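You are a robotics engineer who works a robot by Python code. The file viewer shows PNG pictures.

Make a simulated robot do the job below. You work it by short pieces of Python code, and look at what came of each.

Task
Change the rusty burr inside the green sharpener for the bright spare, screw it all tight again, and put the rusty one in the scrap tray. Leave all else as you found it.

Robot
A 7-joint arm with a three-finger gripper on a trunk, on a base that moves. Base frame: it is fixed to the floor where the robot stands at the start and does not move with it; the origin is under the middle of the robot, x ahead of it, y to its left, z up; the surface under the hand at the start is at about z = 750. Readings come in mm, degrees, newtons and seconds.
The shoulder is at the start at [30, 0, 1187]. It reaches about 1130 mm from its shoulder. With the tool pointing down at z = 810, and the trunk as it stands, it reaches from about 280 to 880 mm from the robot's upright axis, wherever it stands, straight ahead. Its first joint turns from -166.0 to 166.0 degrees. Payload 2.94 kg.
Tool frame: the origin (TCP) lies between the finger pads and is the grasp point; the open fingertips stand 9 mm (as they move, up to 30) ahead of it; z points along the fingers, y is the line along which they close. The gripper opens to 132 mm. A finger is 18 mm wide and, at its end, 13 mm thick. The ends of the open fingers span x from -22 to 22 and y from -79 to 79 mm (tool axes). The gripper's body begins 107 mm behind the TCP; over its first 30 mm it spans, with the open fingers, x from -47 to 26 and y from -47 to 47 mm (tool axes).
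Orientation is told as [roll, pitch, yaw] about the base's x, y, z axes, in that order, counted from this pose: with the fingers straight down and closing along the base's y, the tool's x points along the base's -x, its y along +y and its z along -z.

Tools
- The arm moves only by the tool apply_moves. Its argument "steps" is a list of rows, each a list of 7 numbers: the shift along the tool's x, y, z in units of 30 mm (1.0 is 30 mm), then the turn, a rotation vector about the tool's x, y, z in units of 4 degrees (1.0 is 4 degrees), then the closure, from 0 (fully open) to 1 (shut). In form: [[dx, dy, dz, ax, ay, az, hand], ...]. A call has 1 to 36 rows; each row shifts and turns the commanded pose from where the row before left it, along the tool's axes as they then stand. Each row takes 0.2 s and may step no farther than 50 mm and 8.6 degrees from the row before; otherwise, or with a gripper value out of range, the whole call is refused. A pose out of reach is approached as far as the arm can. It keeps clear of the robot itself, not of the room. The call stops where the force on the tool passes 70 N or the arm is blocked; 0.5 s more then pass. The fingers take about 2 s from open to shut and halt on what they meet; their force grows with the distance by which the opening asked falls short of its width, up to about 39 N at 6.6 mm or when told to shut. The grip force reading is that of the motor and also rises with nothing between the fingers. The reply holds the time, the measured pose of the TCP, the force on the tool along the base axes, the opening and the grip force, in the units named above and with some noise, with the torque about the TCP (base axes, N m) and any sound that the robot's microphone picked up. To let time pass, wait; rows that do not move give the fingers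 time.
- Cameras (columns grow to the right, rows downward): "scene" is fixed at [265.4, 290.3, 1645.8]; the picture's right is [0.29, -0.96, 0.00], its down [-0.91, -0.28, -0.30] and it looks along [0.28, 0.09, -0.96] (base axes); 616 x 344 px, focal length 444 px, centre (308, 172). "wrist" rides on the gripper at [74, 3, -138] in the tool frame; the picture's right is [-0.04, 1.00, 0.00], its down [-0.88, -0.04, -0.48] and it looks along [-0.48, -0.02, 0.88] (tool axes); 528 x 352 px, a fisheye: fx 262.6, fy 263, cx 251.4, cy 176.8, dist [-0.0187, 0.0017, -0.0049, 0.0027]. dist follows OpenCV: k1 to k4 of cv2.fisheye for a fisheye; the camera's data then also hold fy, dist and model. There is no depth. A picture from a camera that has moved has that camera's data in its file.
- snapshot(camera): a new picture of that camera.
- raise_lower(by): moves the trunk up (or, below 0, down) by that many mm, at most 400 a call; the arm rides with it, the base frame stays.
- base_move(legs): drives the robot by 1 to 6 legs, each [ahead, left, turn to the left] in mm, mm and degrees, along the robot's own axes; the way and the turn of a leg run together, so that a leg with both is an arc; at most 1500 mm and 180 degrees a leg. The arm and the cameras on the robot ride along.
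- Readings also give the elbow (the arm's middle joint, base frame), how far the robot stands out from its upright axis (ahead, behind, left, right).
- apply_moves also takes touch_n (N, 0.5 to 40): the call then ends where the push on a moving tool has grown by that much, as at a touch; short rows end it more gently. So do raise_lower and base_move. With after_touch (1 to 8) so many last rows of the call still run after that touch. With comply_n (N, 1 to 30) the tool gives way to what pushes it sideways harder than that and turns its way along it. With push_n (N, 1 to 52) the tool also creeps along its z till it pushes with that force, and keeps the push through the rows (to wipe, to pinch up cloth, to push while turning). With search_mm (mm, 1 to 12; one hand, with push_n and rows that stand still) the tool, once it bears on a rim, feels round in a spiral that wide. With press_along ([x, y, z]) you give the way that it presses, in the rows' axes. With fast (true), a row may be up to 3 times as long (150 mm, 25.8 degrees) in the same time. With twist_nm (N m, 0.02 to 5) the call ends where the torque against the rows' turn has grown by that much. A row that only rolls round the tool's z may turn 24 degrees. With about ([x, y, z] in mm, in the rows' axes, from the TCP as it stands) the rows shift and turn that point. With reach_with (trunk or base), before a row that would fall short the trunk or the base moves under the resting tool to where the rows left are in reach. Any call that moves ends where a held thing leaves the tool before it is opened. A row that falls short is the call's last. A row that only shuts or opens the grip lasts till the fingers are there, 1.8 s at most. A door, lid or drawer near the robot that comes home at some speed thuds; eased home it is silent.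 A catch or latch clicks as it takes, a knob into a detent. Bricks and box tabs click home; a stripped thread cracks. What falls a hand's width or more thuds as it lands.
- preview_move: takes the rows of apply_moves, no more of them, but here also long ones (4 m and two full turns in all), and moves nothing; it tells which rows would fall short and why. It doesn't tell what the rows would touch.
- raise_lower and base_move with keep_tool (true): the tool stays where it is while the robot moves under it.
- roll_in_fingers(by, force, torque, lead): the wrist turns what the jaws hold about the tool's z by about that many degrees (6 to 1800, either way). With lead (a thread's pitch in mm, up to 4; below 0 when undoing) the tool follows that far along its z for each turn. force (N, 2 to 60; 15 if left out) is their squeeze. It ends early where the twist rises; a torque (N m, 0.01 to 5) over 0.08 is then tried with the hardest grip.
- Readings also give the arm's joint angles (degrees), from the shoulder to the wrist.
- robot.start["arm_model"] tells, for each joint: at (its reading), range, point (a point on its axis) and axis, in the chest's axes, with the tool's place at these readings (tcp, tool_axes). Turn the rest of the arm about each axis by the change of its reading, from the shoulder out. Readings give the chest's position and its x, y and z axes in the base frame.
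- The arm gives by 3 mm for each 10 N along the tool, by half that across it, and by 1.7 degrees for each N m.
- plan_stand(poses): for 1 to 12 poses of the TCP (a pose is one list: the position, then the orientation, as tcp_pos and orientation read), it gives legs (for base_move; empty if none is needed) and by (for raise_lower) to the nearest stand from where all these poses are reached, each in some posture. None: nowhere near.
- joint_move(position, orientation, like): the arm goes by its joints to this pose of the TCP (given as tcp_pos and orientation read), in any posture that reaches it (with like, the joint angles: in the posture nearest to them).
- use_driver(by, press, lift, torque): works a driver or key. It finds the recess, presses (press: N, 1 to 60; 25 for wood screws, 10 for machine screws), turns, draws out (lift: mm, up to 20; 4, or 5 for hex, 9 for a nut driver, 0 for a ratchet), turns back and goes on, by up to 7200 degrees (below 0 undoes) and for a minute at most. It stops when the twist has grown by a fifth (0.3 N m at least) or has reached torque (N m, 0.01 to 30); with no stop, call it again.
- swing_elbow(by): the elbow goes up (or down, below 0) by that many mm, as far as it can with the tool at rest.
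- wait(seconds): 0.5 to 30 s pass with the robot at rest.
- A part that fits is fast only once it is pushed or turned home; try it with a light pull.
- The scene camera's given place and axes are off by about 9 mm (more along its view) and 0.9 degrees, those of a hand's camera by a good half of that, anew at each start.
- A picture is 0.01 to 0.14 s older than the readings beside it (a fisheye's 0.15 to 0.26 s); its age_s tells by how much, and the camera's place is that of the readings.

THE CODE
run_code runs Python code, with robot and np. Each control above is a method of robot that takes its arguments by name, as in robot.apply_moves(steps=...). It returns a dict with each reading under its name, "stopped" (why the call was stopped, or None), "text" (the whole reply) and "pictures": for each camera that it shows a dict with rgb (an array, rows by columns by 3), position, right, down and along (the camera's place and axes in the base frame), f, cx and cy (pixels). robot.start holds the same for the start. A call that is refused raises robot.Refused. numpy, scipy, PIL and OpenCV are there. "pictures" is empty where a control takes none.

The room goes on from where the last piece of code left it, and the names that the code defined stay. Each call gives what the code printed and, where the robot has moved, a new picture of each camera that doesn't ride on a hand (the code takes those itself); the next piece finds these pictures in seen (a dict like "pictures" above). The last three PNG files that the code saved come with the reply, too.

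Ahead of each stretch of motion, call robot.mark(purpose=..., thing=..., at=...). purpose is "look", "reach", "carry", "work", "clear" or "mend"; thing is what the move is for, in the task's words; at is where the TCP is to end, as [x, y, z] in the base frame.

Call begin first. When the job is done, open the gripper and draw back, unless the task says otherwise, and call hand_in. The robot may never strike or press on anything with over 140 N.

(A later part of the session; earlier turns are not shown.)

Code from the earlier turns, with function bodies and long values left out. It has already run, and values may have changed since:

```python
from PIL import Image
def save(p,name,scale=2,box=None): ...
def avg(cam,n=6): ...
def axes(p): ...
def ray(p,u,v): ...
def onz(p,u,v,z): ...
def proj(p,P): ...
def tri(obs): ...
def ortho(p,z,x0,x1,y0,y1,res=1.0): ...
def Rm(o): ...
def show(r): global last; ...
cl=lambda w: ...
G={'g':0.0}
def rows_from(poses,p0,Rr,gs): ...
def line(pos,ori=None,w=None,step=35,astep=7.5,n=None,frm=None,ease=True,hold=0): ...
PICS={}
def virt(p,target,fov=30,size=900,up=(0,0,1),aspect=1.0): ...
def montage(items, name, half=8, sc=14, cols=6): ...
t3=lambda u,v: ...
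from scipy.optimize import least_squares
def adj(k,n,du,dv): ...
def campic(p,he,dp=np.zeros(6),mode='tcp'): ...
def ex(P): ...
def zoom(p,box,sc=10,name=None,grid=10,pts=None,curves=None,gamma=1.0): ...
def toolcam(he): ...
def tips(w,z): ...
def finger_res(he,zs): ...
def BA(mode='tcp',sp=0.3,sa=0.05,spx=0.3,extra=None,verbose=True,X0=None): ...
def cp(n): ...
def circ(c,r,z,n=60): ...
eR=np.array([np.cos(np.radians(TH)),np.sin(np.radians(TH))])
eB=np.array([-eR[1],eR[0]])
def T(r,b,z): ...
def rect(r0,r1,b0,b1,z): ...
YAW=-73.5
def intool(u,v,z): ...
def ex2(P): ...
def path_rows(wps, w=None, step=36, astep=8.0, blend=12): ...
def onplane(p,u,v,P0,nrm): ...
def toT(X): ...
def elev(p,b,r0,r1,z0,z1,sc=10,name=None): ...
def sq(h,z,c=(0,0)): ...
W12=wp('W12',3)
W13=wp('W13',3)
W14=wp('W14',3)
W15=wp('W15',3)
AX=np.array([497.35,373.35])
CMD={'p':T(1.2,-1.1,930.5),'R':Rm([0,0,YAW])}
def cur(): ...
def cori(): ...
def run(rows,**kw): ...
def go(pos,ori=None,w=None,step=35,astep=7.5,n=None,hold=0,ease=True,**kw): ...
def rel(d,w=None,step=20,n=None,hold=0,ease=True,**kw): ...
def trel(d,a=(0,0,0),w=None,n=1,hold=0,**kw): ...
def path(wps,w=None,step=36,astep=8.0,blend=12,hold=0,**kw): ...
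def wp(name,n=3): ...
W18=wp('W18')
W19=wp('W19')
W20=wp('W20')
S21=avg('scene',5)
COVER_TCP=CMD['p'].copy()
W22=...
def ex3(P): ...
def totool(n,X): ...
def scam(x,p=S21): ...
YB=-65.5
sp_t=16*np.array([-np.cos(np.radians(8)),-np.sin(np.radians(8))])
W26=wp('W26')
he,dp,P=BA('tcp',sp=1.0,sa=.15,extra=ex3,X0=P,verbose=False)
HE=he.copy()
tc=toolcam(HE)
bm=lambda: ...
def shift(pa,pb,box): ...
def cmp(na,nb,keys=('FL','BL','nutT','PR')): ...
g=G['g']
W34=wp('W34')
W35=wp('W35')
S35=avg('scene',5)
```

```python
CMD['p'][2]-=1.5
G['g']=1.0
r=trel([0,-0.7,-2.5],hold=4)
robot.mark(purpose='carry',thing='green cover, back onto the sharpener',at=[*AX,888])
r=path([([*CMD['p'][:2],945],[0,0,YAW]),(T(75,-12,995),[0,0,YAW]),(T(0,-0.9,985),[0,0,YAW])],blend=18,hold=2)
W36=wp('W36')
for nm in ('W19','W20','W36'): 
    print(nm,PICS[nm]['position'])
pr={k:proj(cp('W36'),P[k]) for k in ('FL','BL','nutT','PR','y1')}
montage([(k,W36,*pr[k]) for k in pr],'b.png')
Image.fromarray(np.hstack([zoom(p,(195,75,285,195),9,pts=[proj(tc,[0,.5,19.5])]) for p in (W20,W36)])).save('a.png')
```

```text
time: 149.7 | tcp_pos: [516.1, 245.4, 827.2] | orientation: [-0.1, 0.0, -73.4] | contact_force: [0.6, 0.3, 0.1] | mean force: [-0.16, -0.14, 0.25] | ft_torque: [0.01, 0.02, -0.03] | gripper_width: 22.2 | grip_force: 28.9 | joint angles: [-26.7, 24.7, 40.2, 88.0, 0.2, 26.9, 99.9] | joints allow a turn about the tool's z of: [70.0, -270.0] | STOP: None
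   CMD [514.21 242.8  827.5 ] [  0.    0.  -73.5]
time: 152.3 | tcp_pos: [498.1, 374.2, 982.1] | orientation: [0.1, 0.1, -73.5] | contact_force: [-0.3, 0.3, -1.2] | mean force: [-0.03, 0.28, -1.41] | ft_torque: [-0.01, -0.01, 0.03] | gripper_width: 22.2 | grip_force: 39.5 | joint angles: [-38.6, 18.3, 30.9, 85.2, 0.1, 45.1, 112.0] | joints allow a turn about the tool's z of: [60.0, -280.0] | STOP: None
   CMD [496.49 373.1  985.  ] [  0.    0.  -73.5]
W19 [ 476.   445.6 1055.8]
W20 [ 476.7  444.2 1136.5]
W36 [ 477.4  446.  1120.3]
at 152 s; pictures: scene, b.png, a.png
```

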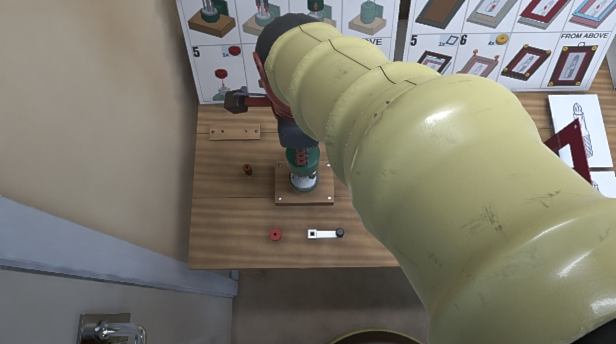

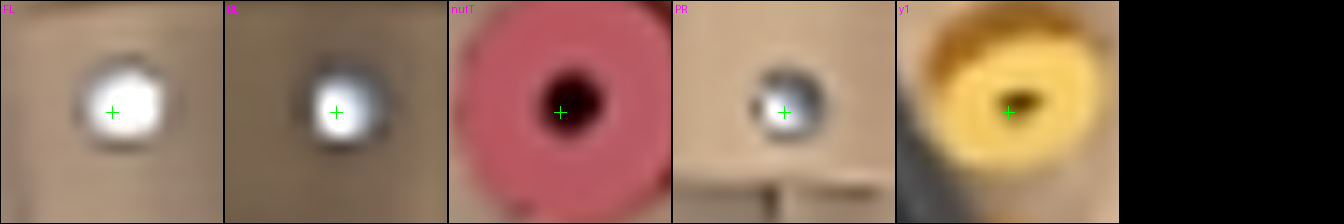

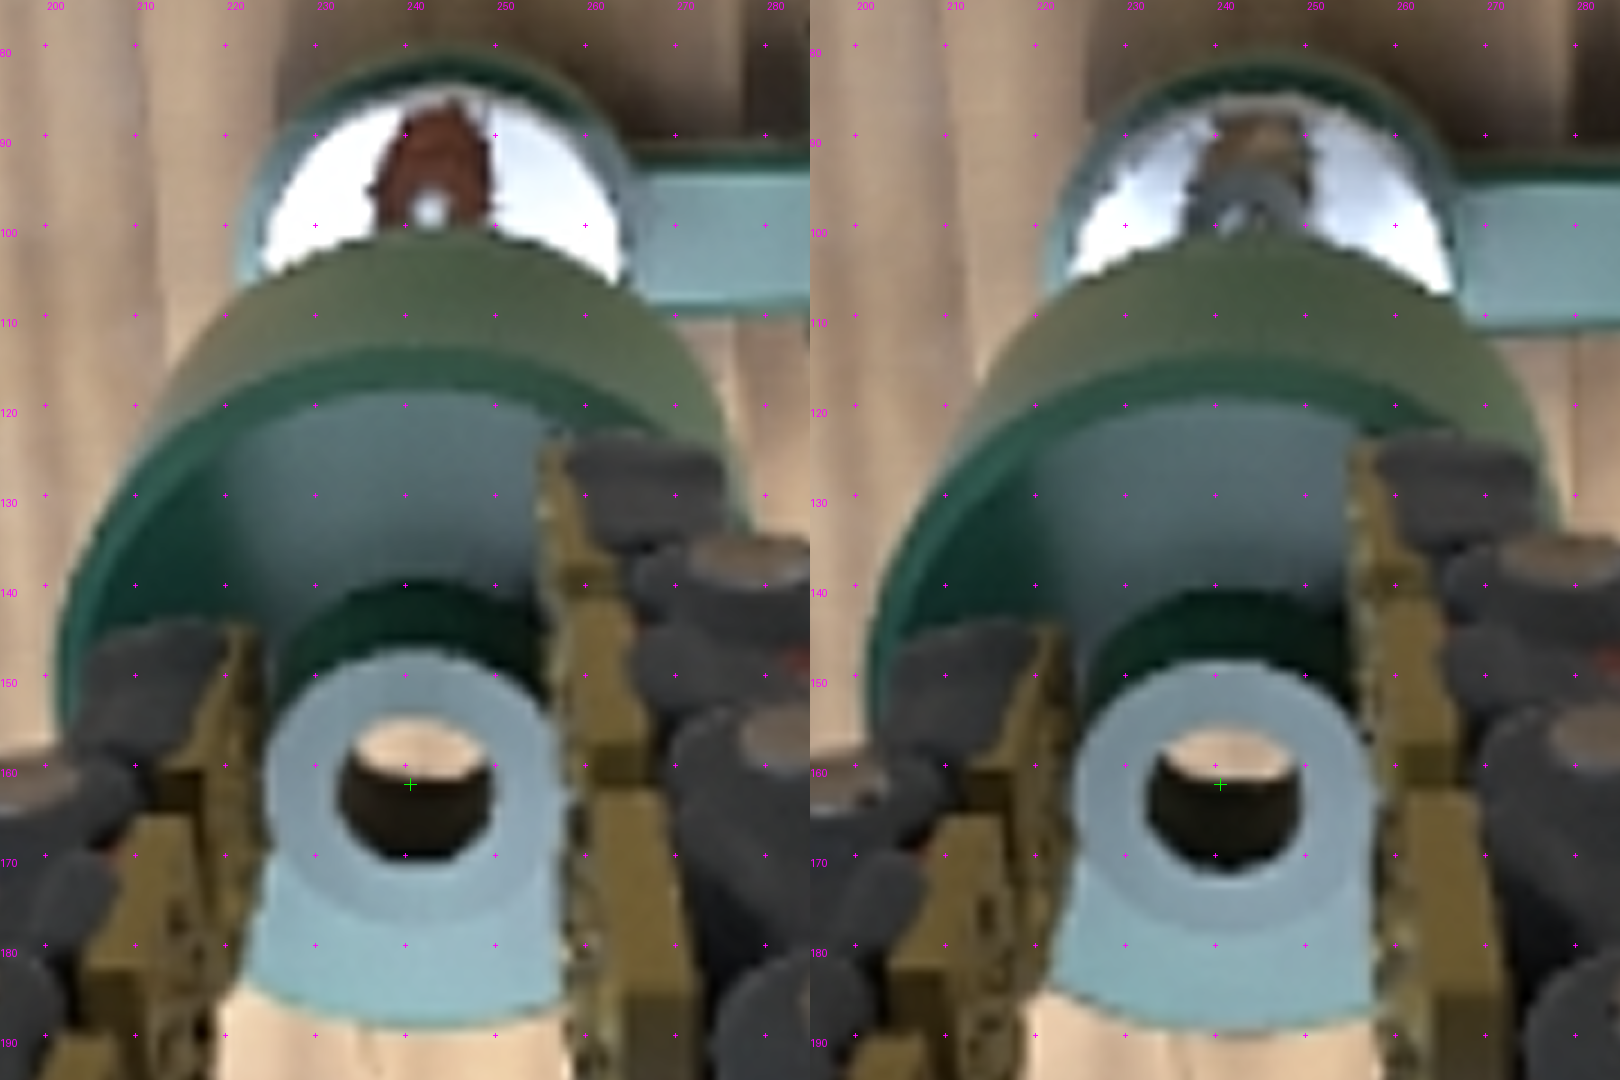

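```python
def locate(n,obs):
    p=PICS[n]
    s=least_squares(lambda d:np.r_[np.concatenate([(proj(campic(p,HE,d),P[k])-uv)/.3 for k,uv in obs.items()]),d[:3]/1.2,d[3:]/.1],np.zeros(6)); dp[n]=s.x
    print(n,'dp',s.x,'true T',toT(p['tcp']+s.x[:3]),'cmd T',toT(p['cmd'][0]) if 'cmd' in p else None,'cost',round(s.cost,1)); return p['tcp']+s.x[:3]
tp=locate('W36',{k:pr[k]+np.array(d)/14 for k,d in {'FL':(11,-7),'BL':(7,-7),'nutT':(12,-10),'PR':(5,-8),'y1':(10,-9)}.items()})
print(totool('W36',np.r_[P['nut'][:2],852]),'cover hole',intool(241,163.9,19))
off=CMD['p']-tp
tgt=np.r_[P['nut'][:2]-0.9*eR-0.8*eB,935]+off
print(toT(tgt))
r=go(tgt,n=10,ease=False,touch_n=4)
W37=wp('W37')
pr={k:proj(cp('W37'),P[k]) for k in ('FL','BL','nutT','PR')}
montage([(k,W37,*pr[k]) for k in pr],'b.png')
Image.fromarray(np.hstack([zoom(p,(195,75,285,195),9,pts=[proj(tc,[0,.5,19.5])]) for p in (W19,W37)])).save('a.png')
```

```text
W36 dp [-0.59 -0.86  0.71 -0.02  0.03 -0.05] true T [  0.05   0.15 982.81] cmd T [ -0.   -0.9 985. ] cost 1.4
[ -0.22  -0.46 130.81] cover hole [-1.02  0.69 19.  ]
[ -0.89  -2.   937.19]
time: 154.8 | tcp_pos: [496.8, 374.9, 937.0] | orientation: [0.2, 0.1, -73.5] | contact_force: [1.2, 0.1, -0.9] | ft_torque: [-0.02, -0.04, -0.01] | gripper_width: 22.2 | grip_force: 38.7 | joint angles: [-38.7, 21.4, 32.9, 84.5, 0.1, 40.7, 112.1] | joints allow a turn about the tool's z of: [60.0, -280.0] | STOP: None
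   CMD [495.18 373.64 937.19] [  0.    0.  -73.5]
at 155 s; pictures: scene, b.png, a.png
```

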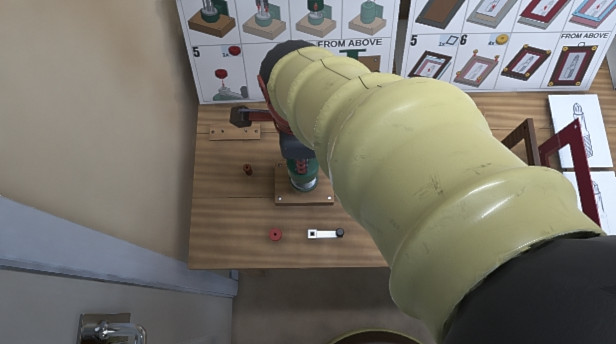

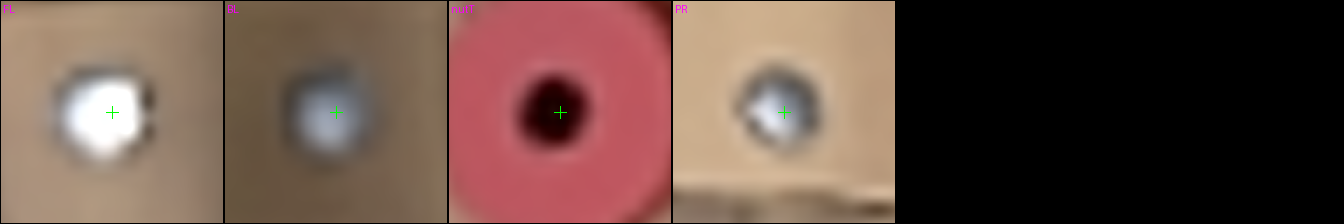

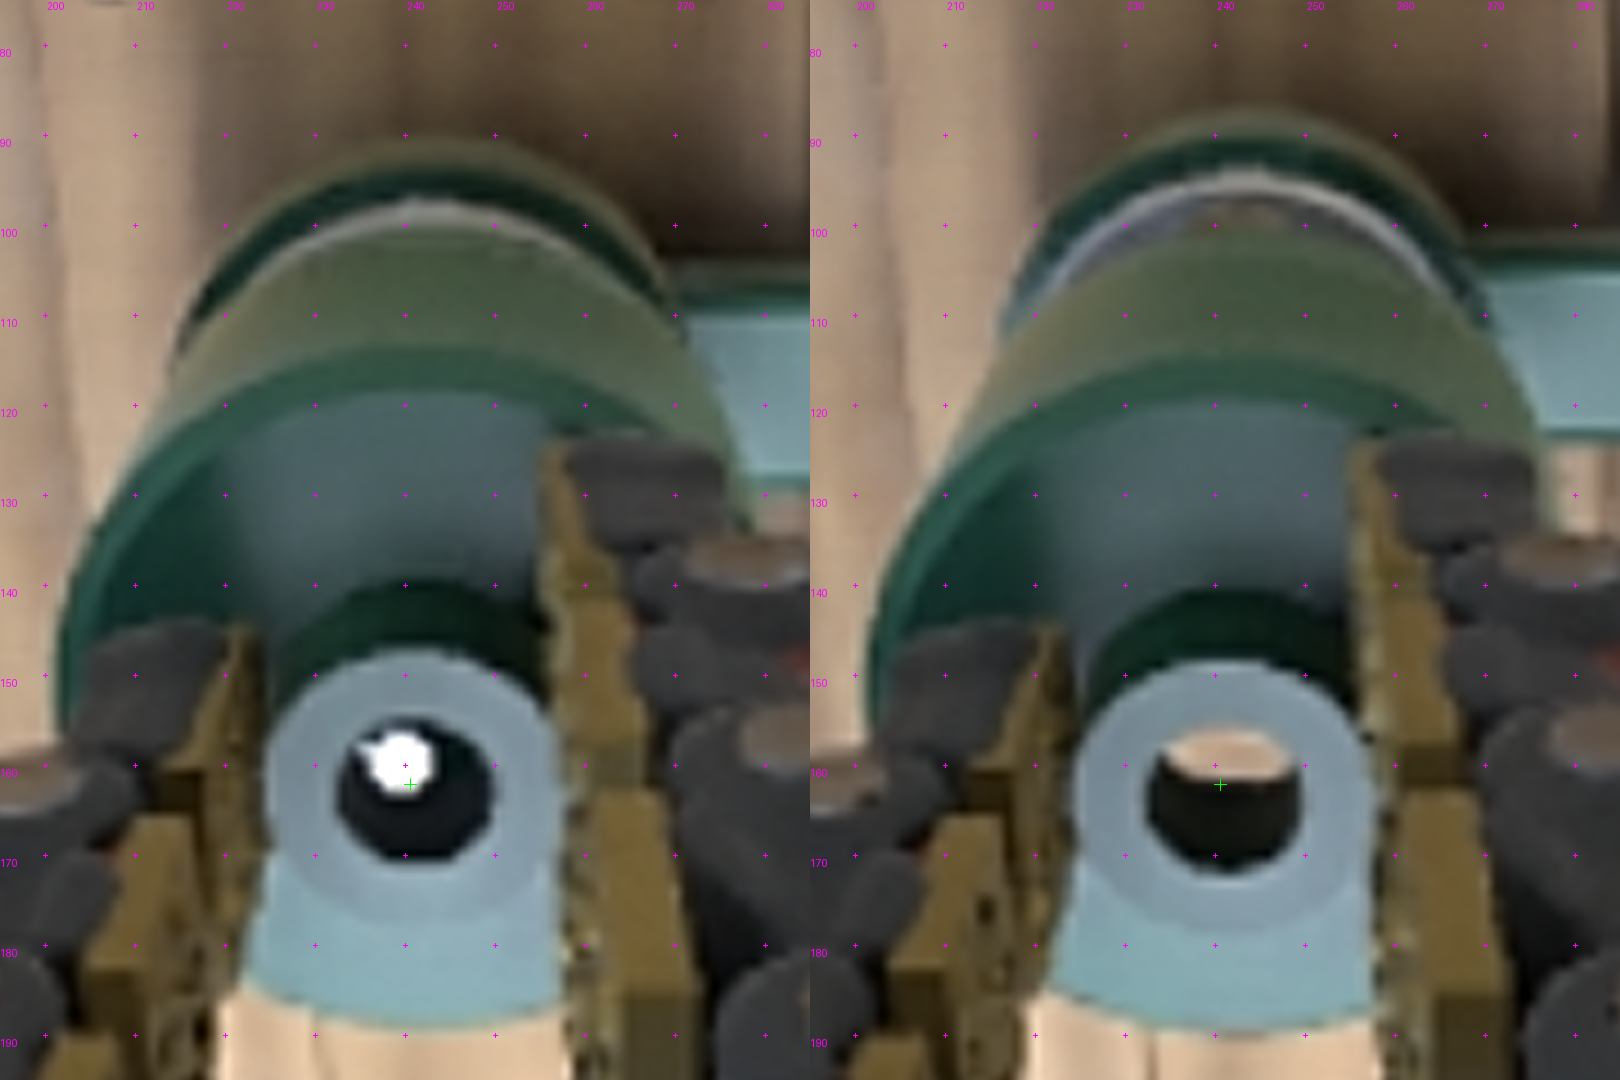

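```python
tp=locate('W37',{k:pr[k]+np.array(d)/14 for k,d in {'FL':(-7,2),'BL':(-8,1),'nutT':(-8,0),'PR':(-4,-4)}.items()})
e=totool('W37',np.r_[P['nut'][:2],870])[:2]-[-0.8,0.8];print(e)
g=G['g']
r=run([[e[0]/30,e[1]/30,2/30,0,0,0,g]]+[[0,0,2.5/30,0,0,0,g]]*8,touch_n=5)
W38=wp('W38')
Image.fromarray(np.hstack([zoom(p,(195,75,285,195),9,pts=[proj(tc,[0,.5,19.5])]) for p in (W19,W38)])).save('a.png')
```

```text
W37 dp [ 0.51  0.13 -0.39 -0.01 -0.01 -0.02] true T [ -1.62   0.44 936.61] cmd T [ -0.89  -2.   937.19] cost 0.5
[-0.99 -1.62]
time: 156.9 | tcp_pos: [496.0, 374.1, 915.3] | orientation: [0.1, 0.1, -73.5] | contact_force: [0.7, 0.6, -1.0] | ft_torque: [0.0, -0.03, -0.01] | gripper_width: 22.2 | grip_force: 38.5 | joint angles: [-38.7, 22.8, 33.8, 84.2, 0.1, 38.7, 112.1] | joints allow a turn about the tool's z of: [60.0, -280.0] | STOP: None
   CMD [493.91 372.23 915.19] [  0.    0.  -73.5]
at 157 s; pictures: scene, a.png
```

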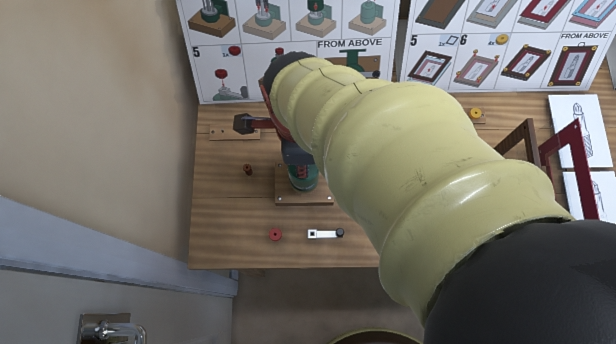

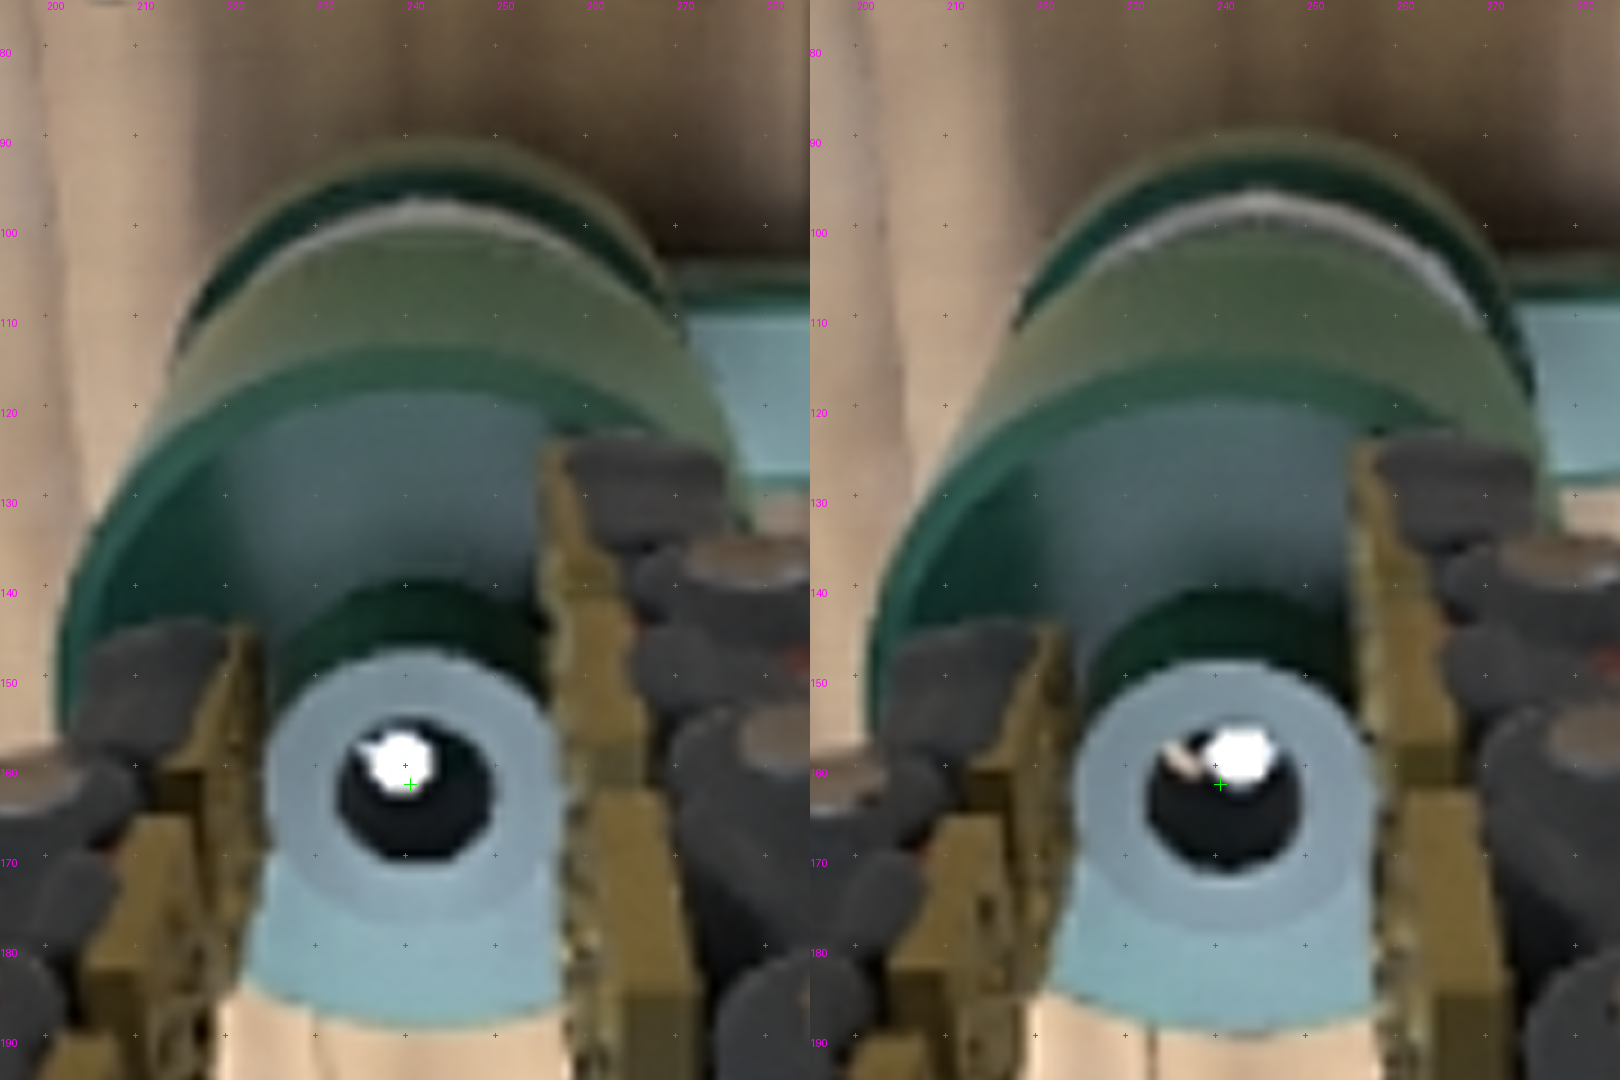

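```python
e=intool(242.6,158.8,23.7)[:2]-[-1.0,0.7];print(e,intool(239.5,159.6,26.3),W38['position'])
e=e*0.7
r=run([[e[0]/30,e[1]/30,1.5/30,0,0,0,g]]+[[0,0,2/30,0,0,0,g]]*17,touch_n=6)
W39=wp('W39')
Image.fromarray(np.hstack([zoom(p,(195,75,285,195),9,pts=[proj(tc,[0,.5,19.5])]) for p in (W18,W39)])).save('a.png');print(W18['position'],W39['position'])
```

```text
[1.35 0.94] [-1.34 -0.61 26.3 ] [ 477.1  445.6 1051.8]
time: 160.7 | tcp_pos: [495.6, 374.0, 887.6] | orientation: [0.0, 0.1, -73.5] | contact_force: [-0.2, 1.3, -0.1] | ft_torque: [0.02, 0.06, -0.04] | gripper_width: 22.2 | grip_force: 39.2 | joint angles: [-38.6, 25.1, 34.8, 83.2, 0.2, 36.4, 111.9] | joints allow a turn about the tool's z of: [60.0, -280.0] | stopped in row 16: the force on the tool changed by as much as was asked; the commanded pose now lies on the row's line, as far along as the tool got | STOP: stopped in row 16: the force on the tool changed by as much as was asked; the commanded pose now lies on the row's line, as far along as the tool got
   CMD [494.27 373.32 887.6 ] [  0.    0.  -73.5]
[ 478.   446.3 1025.3] [ 476.3  446.3 1025.1]
at 161 s; pictures: scene, a.png
```

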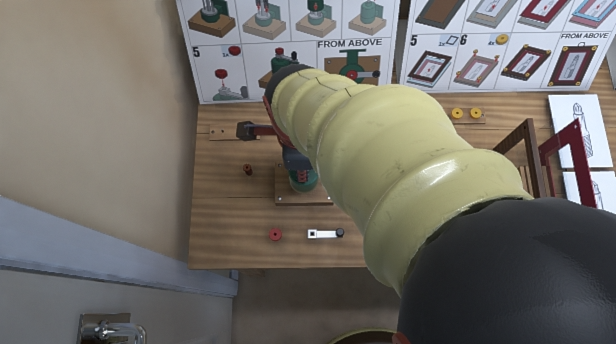

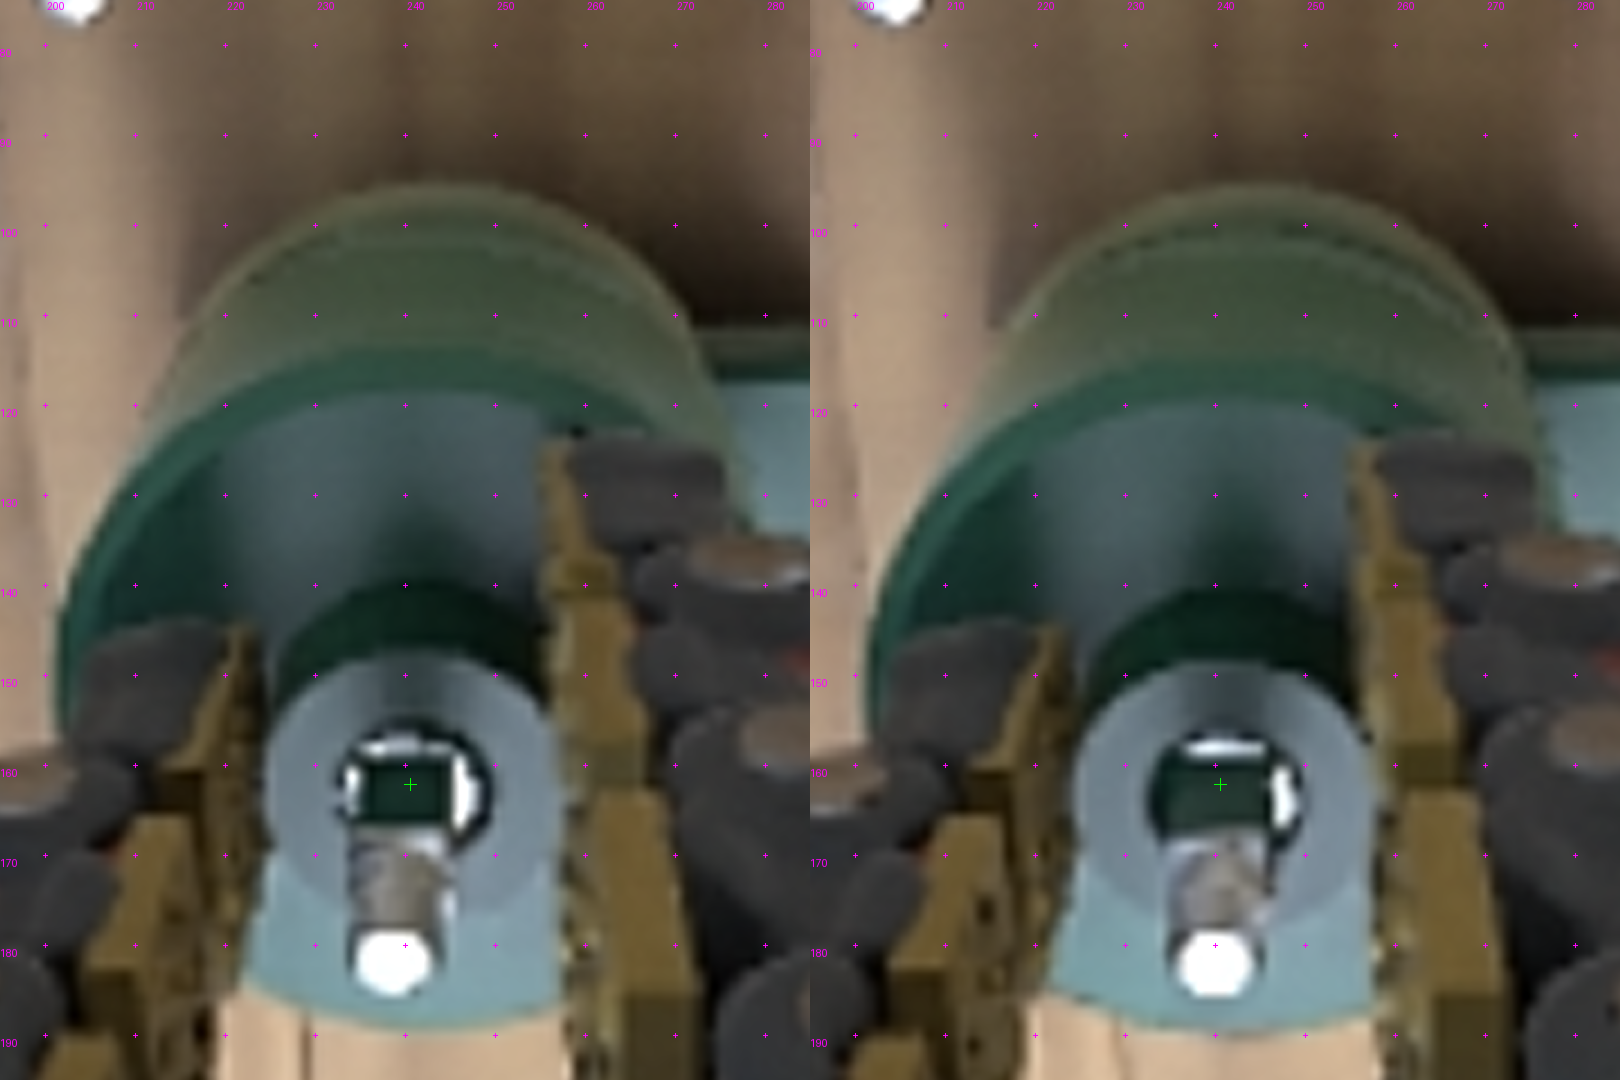

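```python
CMD['p']=T(-0.6,-1.0,887.6)
robot.mark(purpose='clear',thing='green cover',at=[*AX,935])
r=trel([0,0,0],w=33)
ct=W14['tcp']+dp['W14'][:3];print(ct)
robot.mark(purpose='reach',thing='crank',at=ct.tolist())
r=path([(T(-0.6,-1,938),[0,0,YAW]),(T(10,-70,938),[0,0,YAW]),([*ct[:2],880],[0,0,YAW]),([*ct[:2],785],[0,0,YAW])],blend=13,hold=2)
W40=wp('W40')
Image.fromarray(np.hstack([zoom(p,(200,115,285,260),7) for p in (W15,W40)])).save('a.png')
pr={k:proj(cp('W40'),P[k]) for k in ('FL','BL','nutT','FR')}
montage([(k,W40,*pr[k]) for k in pr],'b.png',half=10,cols=4)
Image.fromarray(np.hstack([zoom(p,(360,95,528,285),5) for p in (W15,W40)])).save('c.png');print(W15['position'],W40['position'])
```

```text
time: 161.6 | tcp_pos: [494.8, 372.1, 887.3] | orientation: [0.0, 0.1, -73.5] | contact_force: [0.5, -0.2, 1.2] | mean force: [0.3, 0.85, 0.12] | ft_torque: [-0.04, 0.05, -0.01] | gripper_width: 33.2 | grip_force: 0.0 | joint angles: [-38.6, 25.1, 34.8, 83.3, 0.2, 36.5, 112.0] | joints allow a turn about the tool's z of: [60.0, -280.0] | STOP: None
   CMD [496.22 373.64 887.6 ] [  0.    0.  -73.5]
[401.22 329.36 781.53]
time: 164.5 | tcp_pos: [399.0, 332.4, 782.2] | orientation: [0.2, 0.3, -73.5] | contact_force: [0.6, -0.1, -0.8] | mean force: [0.11, 0.17, -0.06] | ft_torque: [0.02, 0.0, 0.0] | gripper_width: 33.2 | grip_force: 0.1 | joint angles: [-41.8, 24.2, 45.0, 91.7, 0.9, 18.6, 114.4] | joints allow a turn about the tool's z of: [50.0, -280.0] | STOP: None
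   CMD [401.22 329.36 785.  ] [  0.    0.  -73.5]
[382.4 402.4 918.7] [379.4 402.4 920.8]
at 165 s; pictures: scene, a.png, b.png, c.png
```

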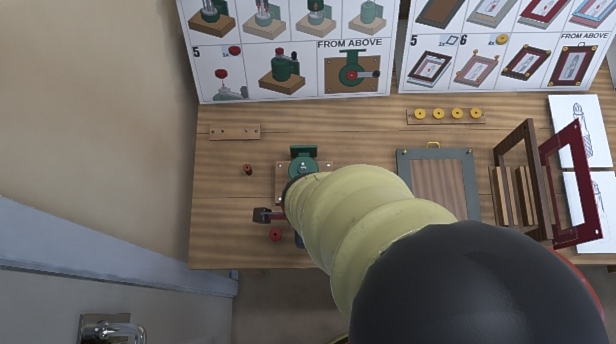

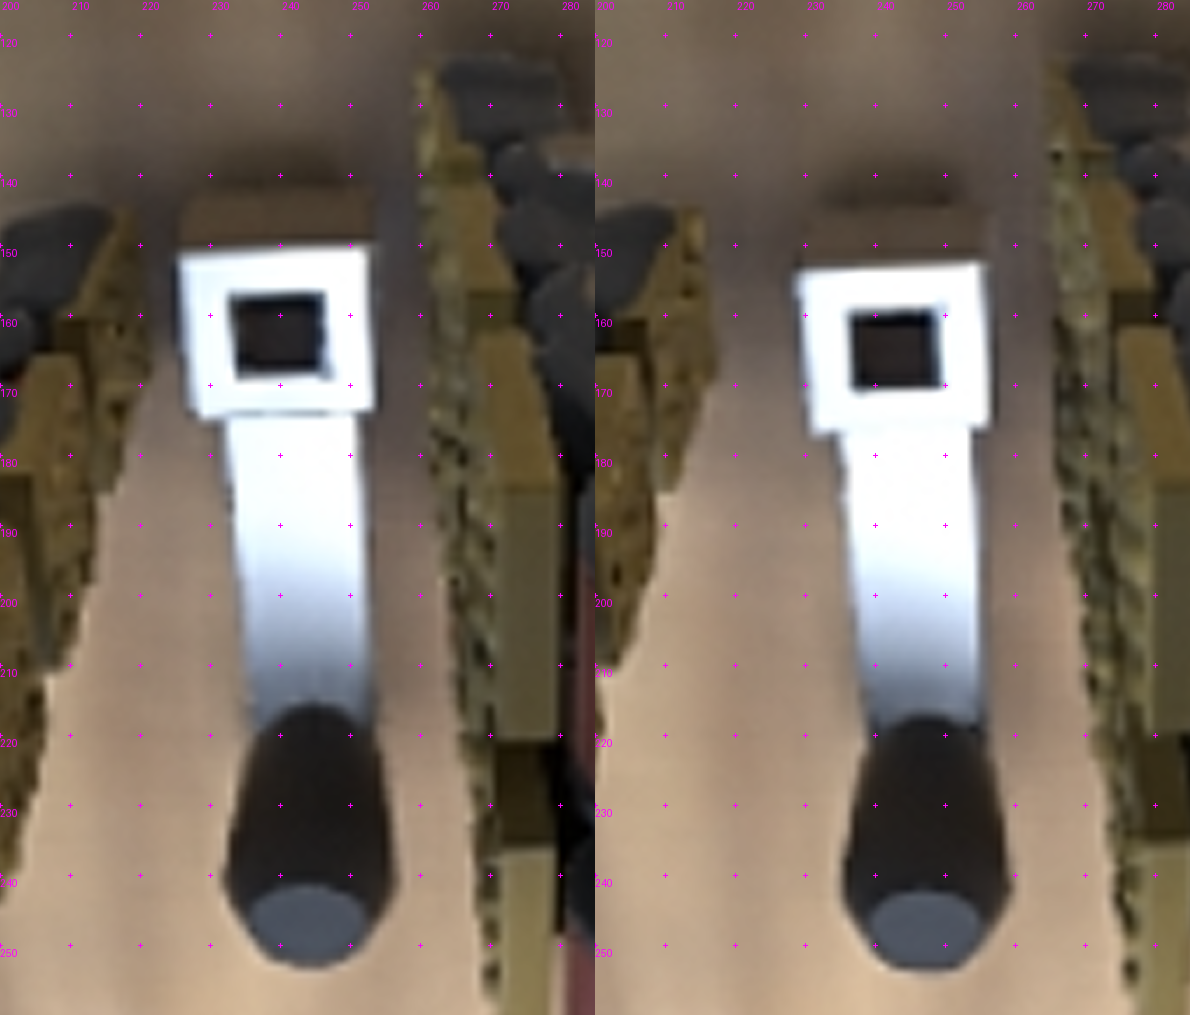

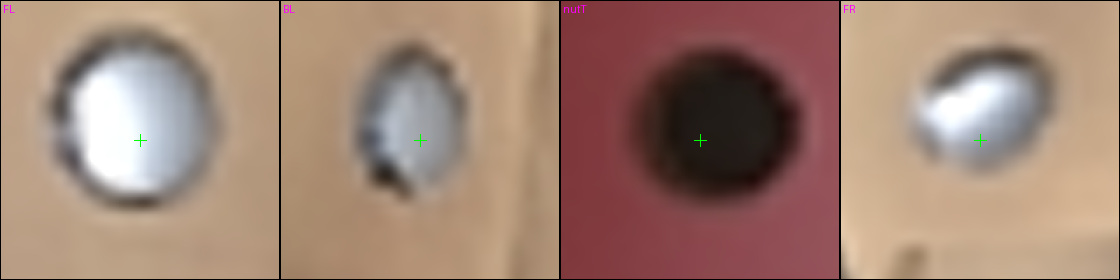

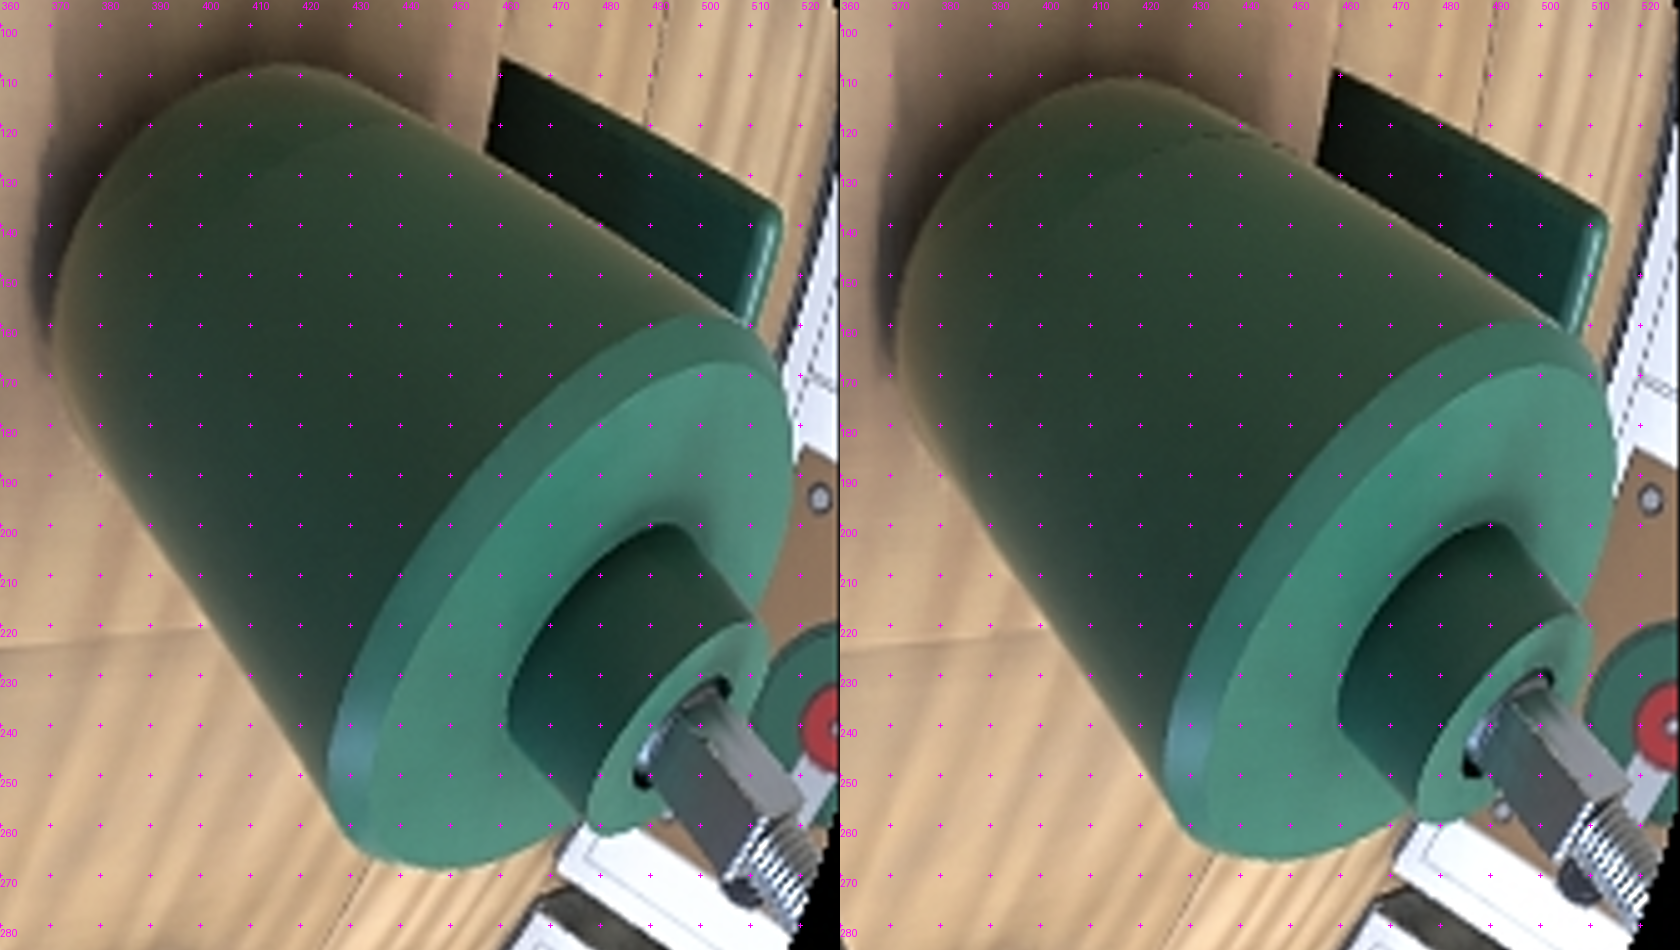

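```python
tp=locate('W40',{k:pr[k]+np.array(d)/14 for k,d in {'FL':(-6,-21),'BL':(-8,-20),'nutT':(15,-13),'FR':(2,-32)}.items()})
print(intool(242.8,165,20.5),intool(239.5,162.8,18.5))
CMD['p']=tp
r=trel([-2.1,1.7,1.0],w=26)
G['g']=1.0
r=trel([0,0,0])
W41=wp('W41')
robot.mark(purpose='carry',thing='crank, onto the square spindle',at=[*AX,901])
r=path([([*CMD['p'][:2],885],[0,0,YAW]),(T(8,-60,948),[0,0,YAW]),(T(0,0,938),[0,0,YAW])],blend=18,hold=2)
W42=wp('W42')
Image.fromarray(np.hstack([zoom(p,(205,105,280,260),7) for p in (W13,W41,W42)])).save('a.png')
pr={k:proj(cp('W42'),P[k]) for k in ('FL','BL','nutT','PR')}
montage([(k,W42,*pr[k]) for k in pr],'b.png')
```

```text
W40 dp [-0.31 -0.73  1.55 -0.02  0.02 -0.04] true T [  12.12 -106.42  783.75] cmd T [  15.04 -104.64  785.  ] cost 2.2
[-2.59  1.7  20.5 ] [ 0.04 -0.18 18.5 ]
time: 165.3 | tcp_pos: [400.4, 329.8, 784.4] | orientation: [0.1, 0.3, -73.5] | contact_force: [0.4, 0.0, 0.4] | ft_torque: [0.01, 0.01, -0.03] | gripper_width: 25.9 | grip_force: 0.4 | joint angles: [-41.5, 24.3, 44.9, 91.6, 0.9, 18.8, 114.1] | joints allow a turn about the tool's z of: [50.0, -280.0] | STOP: None
   CMD [400.91 330.13 782.75] [  0.    0.  -73.5]
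time: 166.0 | tcp_pos: [400.7, 329.4, 784.6] | orientation: [-0.1, 0.3, -73.5] | contact_force: [-0.6, -0.3, 0.7] | mean force: [0.03, -0.36, 0.0] | ft_torque: [-0.01, 0.03, 0.04] | gripper_width: 18.1 | grip_force: 34.5 | joint angles: [-41.4, 24.3, 44.9, 91.6, 0.9, 18.9, 114.1] | joints allow a turn about the tool's z of: [50.0, -280.0] | STOP: None
   CMD [400.91 330.13 782.75] [  0.    0.  -73.5]
time: 168.6 | tcp_pos: [499.0, 371.1, 940.2] | orientation: [-0.1, 0.3, -73.5] | contact_force: [-0.6, -0.6, -0.7] | mean force: [-0.1, -0.13, -0.62] | ft_torque: [0.0, 0.02, 0.02] | gripper_width: 18.1 | grip_force: 38.7 | joint angles: [-38.2, 21.1, 32.7, 84.5, 0.5, 41.3, 111.4] | joints allow a turn about the tool's z of: [60.0, -280.0] | STOP: None
   CMD [497.35 373.35 938.  ] [  0.    0.  -73.5]
at 169 s; pictures: scene, a.png, b.png
```

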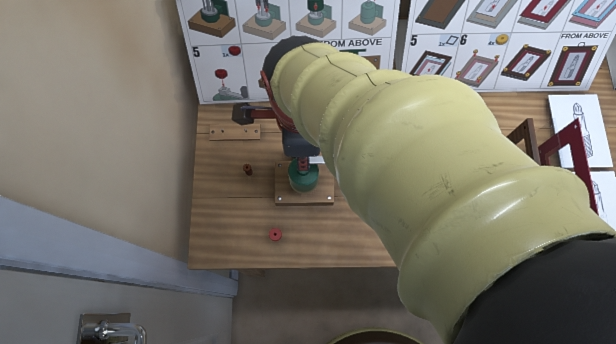

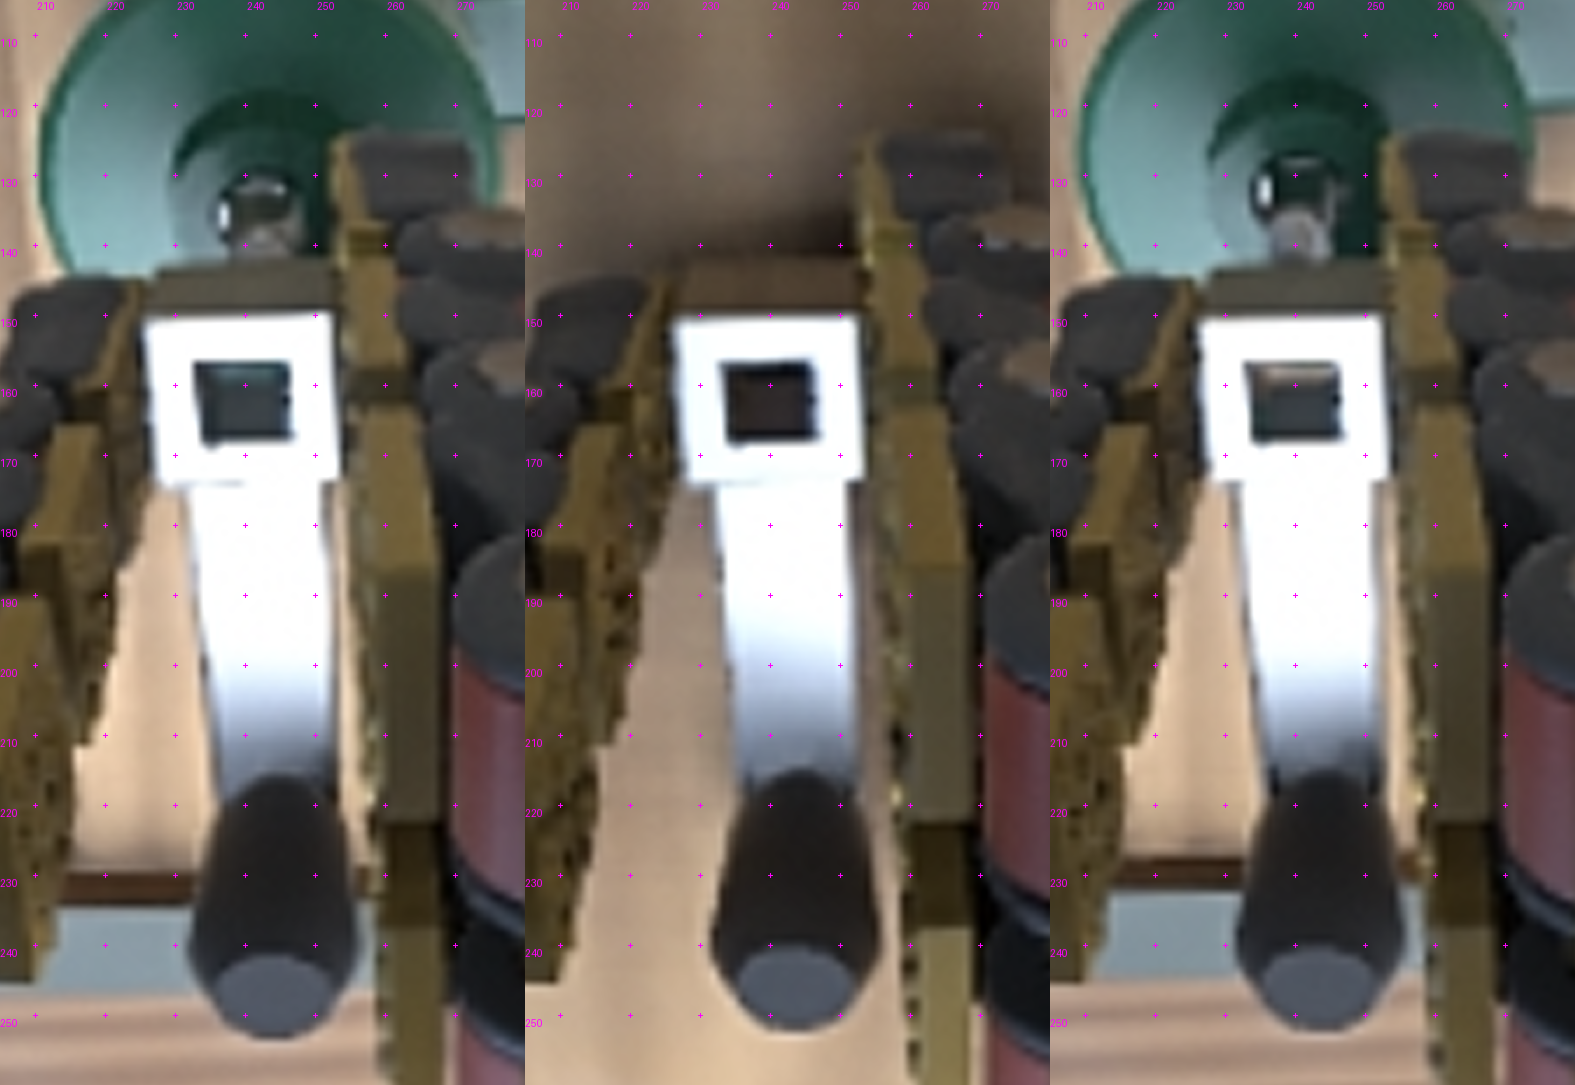

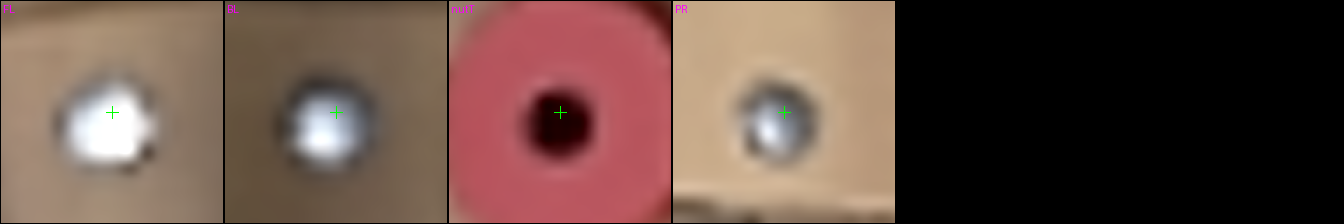

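```python
tp=locate('W42',{k:pr[k]+np.array(d)/14 for k,d in {'FL':(-7,10),'BL':(-10,11),'nutT':(-1,12),'PR':(-6,9)}.items()})
hub=intool(239.6,162.3,20)
e=totool('W42',np.r_[P['nut'][:2],885])[:2]-hub[:2];print(e,hub)
CMD['p']=tp; g=G['g']
assert np.linalg.norm(e)<4
r=run([[e[0]/60,e[1]/60,3/30,0,0,0,g]]*2+[[0,0,2.5/30,0,0,0,g]]*7,touch_n=4)
W43=wp('W43')
Image.fromarray(np.hstack([zoom(p,(205,110,280,190),11) for p in (W12,W43)])).save('a.png')
pr={k:proj(cp('W43'),P[k]) for k in ('FL','BL','nutT','PR')}
montage([(k,W43,*pr[k]) for k in pr],'b.png')
```

```text
W42 dp [ 0.34  0.96  0.33  0.02  0.01 -0.01] true T [  1.8    1.55 940.53] cmd T [ -0.   0. 938.] cost 1.0
[ 1.75 -1.37] [-0.33 -0.21 20.  ]
time: 170.4 | tcp_pos: [498.3, 373.1, 926.6] | orientation: [-0.1, 0.3, -73.5] | contact_force: [-2.2, 0.4, -1.1] | ft_torque: [0.03, 0.07, 0.02] | gripper_width: 18.1 | grip_force: 38.7 | joint angles: [-38.3, 22.3, 33.3, 84.1, 0.6, 40.1, 111.3] | joints allow a turn about the tool's z of: [60.0, -280.0] | stopped in row 7: the force on the tool changed by as much as was asked; the commanded pose now lies on the row's line, as far along as the tool got | STOP: stopped in row 7: the force on the tool changed by as much as was asked; the commanded pose now lies on the row's line, as far along as the tool got
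   CMD [497.53 373.35 926.6 ] [  0.    0.  -73.5]
at 170 s; pictures: scene, a.png, b.png
```

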